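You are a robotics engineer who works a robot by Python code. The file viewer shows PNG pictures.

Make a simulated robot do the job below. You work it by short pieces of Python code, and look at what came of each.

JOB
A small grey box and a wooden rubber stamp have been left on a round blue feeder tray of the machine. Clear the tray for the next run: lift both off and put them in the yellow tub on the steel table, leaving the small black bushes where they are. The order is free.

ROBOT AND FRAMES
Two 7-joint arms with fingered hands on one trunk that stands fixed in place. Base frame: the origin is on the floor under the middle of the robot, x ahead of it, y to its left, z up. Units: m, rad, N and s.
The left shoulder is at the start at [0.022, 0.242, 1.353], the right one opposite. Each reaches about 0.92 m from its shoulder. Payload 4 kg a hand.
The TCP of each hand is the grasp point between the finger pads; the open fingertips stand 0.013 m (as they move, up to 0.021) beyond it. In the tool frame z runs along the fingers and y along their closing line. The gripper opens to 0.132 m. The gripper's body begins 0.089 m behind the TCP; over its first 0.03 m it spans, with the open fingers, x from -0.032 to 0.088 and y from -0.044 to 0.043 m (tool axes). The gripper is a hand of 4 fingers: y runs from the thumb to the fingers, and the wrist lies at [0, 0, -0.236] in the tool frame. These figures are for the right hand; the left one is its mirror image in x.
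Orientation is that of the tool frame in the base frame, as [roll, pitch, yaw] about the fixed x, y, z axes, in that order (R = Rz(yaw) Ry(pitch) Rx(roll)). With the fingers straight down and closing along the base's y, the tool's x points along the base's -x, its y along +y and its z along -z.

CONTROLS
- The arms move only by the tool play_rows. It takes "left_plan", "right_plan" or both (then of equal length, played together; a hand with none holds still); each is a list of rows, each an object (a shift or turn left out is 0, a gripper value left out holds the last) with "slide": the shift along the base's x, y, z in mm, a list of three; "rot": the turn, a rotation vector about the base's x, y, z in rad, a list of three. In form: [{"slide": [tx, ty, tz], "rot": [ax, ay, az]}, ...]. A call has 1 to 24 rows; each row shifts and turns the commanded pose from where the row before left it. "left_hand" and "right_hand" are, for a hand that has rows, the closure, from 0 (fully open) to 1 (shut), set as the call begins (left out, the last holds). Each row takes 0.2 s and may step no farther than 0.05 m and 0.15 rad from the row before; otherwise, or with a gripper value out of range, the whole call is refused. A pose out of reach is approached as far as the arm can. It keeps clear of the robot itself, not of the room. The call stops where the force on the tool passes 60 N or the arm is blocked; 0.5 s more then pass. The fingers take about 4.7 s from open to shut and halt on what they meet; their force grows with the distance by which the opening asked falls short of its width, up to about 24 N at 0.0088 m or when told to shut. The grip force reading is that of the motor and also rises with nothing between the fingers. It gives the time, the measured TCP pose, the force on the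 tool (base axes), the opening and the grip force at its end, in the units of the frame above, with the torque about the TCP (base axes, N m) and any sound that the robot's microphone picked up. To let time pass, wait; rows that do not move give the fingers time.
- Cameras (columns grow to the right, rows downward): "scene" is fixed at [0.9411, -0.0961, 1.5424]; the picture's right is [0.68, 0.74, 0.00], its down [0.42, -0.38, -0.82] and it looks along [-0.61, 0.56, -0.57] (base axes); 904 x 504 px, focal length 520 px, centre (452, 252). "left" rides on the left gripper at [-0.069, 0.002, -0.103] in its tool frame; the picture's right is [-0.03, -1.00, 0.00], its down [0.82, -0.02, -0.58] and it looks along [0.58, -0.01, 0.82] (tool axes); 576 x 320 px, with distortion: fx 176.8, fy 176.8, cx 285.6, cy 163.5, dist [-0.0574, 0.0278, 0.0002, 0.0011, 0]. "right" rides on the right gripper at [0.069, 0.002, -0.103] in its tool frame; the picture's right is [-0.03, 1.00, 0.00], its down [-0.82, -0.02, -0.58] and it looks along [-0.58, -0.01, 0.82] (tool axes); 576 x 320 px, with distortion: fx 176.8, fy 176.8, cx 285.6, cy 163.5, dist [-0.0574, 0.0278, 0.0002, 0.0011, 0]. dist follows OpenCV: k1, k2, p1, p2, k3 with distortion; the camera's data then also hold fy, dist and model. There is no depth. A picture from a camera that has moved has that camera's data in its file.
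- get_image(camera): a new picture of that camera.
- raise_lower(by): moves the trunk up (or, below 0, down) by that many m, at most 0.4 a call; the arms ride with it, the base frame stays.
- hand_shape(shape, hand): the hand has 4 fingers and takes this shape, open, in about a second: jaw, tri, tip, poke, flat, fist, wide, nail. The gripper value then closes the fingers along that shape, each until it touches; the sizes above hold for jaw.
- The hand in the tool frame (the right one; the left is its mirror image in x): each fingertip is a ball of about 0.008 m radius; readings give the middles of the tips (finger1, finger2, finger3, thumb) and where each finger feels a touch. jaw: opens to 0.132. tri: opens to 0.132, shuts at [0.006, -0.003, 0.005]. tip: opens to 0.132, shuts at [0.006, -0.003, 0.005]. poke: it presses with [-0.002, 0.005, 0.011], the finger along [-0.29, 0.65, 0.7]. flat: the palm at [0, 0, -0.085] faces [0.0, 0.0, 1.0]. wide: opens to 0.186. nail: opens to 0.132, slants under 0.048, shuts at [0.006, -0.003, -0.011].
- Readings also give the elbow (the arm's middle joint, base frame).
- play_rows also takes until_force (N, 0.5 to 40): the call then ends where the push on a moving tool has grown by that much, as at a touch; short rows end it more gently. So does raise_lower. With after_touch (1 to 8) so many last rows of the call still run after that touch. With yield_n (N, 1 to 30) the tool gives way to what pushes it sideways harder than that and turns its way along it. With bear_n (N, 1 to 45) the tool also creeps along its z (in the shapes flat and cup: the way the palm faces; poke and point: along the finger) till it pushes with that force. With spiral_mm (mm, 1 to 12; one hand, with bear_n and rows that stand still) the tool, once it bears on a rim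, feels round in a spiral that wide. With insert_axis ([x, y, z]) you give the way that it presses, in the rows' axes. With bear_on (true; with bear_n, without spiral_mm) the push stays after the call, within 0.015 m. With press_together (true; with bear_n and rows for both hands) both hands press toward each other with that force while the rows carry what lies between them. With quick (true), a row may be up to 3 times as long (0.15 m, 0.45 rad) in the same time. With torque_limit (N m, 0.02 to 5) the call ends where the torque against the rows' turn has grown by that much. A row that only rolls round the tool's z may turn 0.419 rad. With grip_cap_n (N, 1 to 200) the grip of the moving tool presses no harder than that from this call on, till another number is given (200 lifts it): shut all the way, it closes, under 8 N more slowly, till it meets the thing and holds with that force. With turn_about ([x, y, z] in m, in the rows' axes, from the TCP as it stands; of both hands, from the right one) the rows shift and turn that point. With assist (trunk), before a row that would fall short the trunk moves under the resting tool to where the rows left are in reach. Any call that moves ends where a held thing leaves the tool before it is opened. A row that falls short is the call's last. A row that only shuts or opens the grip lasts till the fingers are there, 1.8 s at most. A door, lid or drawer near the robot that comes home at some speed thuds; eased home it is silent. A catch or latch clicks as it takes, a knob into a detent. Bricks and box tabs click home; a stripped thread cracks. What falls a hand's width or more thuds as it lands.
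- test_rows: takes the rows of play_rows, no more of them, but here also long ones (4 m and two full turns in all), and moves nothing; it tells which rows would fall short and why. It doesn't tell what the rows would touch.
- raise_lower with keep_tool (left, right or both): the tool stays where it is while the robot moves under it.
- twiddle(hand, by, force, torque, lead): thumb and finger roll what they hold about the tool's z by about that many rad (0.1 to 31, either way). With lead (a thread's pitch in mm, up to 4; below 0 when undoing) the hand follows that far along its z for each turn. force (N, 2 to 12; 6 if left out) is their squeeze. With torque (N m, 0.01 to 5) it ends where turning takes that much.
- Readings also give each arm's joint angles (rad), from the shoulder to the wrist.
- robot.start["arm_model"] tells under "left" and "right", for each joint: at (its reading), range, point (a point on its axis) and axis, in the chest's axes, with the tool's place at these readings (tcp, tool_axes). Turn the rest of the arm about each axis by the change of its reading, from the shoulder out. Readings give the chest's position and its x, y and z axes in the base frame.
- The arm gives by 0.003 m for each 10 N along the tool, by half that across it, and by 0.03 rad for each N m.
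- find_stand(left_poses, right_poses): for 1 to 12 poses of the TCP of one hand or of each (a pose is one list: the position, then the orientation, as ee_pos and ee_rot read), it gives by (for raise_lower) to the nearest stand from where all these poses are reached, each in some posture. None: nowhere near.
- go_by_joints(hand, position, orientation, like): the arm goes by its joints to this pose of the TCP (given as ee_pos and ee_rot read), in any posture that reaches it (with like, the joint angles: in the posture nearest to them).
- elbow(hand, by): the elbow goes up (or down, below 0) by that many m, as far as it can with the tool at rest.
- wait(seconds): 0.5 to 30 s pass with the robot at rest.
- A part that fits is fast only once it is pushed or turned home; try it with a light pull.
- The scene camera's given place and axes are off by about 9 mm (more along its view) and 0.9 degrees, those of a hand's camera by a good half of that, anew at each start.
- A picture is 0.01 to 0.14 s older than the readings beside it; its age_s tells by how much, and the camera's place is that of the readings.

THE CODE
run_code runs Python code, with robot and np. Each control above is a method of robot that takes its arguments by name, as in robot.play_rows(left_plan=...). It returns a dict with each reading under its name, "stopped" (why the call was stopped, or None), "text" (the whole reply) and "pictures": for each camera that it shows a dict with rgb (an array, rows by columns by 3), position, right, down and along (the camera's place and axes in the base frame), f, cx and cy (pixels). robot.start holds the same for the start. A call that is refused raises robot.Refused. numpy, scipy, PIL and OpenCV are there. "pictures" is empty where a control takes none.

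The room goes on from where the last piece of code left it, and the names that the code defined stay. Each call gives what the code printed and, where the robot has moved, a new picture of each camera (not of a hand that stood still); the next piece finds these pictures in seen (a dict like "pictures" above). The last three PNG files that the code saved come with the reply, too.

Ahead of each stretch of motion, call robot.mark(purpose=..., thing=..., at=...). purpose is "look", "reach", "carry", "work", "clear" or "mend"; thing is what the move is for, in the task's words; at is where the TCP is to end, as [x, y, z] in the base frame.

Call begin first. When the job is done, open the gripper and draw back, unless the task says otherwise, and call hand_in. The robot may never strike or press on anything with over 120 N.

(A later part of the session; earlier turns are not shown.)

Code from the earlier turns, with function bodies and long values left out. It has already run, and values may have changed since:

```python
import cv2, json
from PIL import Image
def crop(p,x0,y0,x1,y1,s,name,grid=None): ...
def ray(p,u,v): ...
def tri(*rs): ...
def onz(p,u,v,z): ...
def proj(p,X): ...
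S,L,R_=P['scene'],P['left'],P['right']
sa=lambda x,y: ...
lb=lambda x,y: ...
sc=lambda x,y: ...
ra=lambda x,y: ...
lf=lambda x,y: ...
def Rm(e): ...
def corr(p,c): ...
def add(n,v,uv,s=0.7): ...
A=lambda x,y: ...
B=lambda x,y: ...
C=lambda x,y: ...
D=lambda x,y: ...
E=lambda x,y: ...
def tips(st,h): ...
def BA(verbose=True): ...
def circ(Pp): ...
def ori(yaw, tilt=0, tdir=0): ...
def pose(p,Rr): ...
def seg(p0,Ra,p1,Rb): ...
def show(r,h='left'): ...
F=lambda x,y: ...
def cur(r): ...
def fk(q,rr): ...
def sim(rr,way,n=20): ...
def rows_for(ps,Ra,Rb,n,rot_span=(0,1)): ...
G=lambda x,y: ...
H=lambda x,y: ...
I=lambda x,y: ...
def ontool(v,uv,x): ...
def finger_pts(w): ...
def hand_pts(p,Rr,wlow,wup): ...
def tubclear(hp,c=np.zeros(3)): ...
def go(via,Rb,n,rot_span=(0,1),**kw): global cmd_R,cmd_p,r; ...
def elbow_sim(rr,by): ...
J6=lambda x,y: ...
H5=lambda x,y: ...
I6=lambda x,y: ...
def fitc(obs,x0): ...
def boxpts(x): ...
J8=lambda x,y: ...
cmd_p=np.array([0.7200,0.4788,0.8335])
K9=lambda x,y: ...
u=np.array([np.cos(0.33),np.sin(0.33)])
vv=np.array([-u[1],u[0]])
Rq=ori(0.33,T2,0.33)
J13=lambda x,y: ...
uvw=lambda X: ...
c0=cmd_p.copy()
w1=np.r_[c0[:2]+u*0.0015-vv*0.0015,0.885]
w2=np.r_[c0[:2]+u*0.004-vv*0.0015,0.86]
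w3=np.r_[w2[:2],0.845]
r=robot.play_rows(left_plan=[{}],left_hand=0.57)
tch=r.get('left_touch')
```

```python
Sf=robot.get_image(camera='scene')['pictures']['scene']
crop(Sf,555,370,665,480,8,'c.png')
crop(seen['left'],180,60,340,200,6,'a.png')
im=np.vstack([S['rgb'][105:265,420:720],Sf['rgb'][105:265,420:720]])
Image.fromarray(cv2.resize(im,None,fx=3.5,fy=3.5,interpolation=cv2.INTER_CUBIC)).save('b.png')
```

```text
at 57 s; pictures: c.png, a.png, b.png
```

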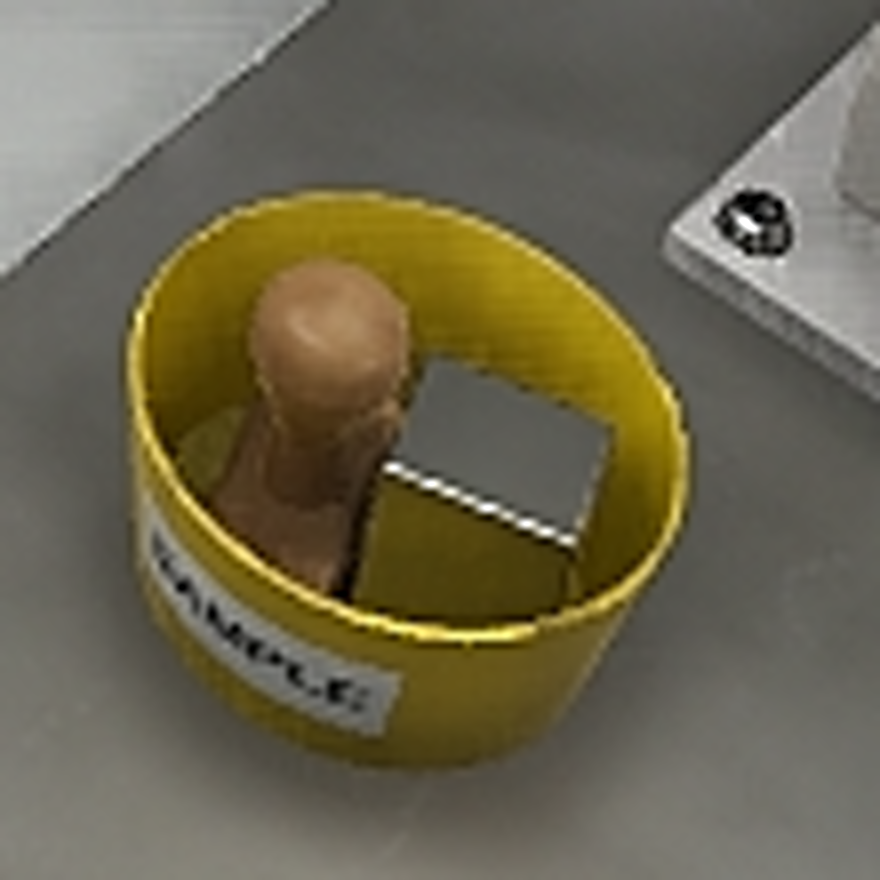

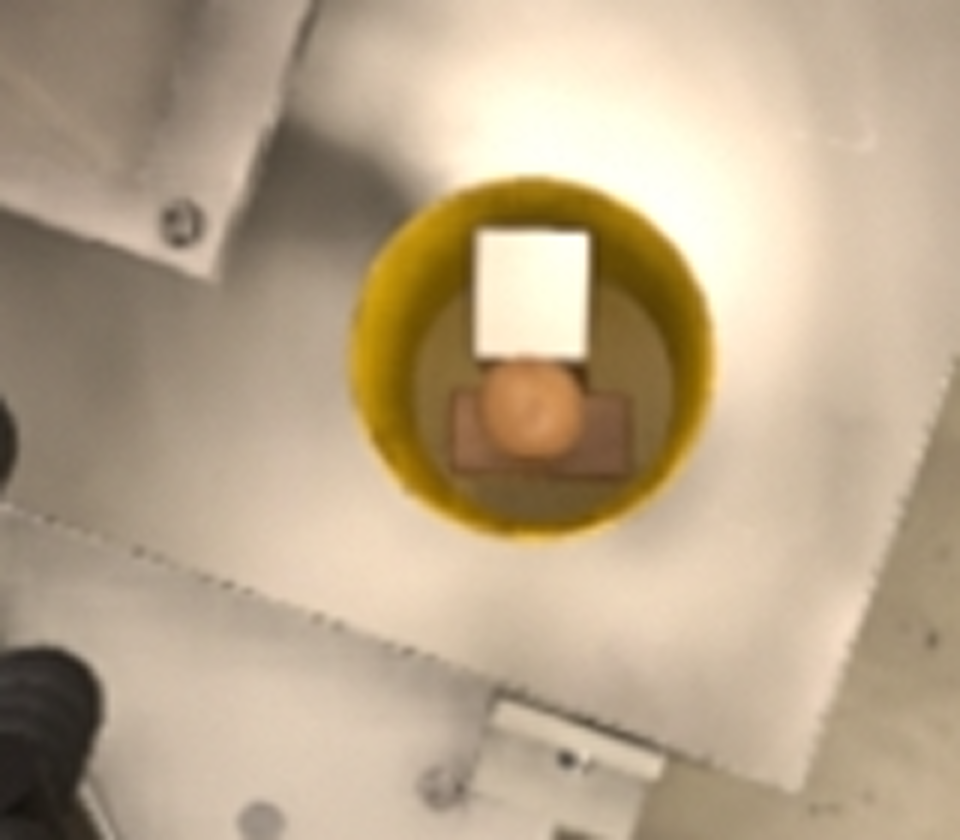

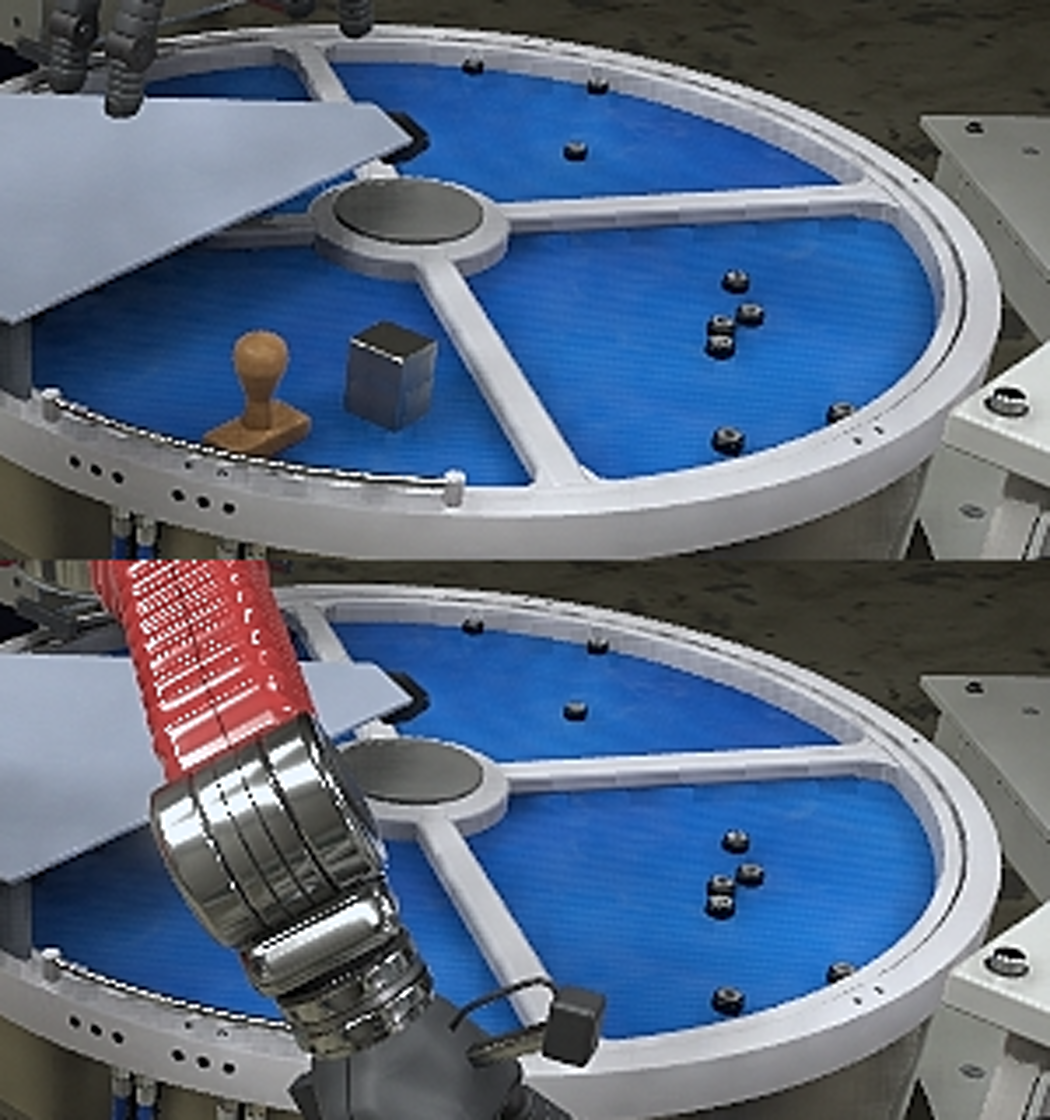

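Request:
hand_in()

```text
Handed in.
```

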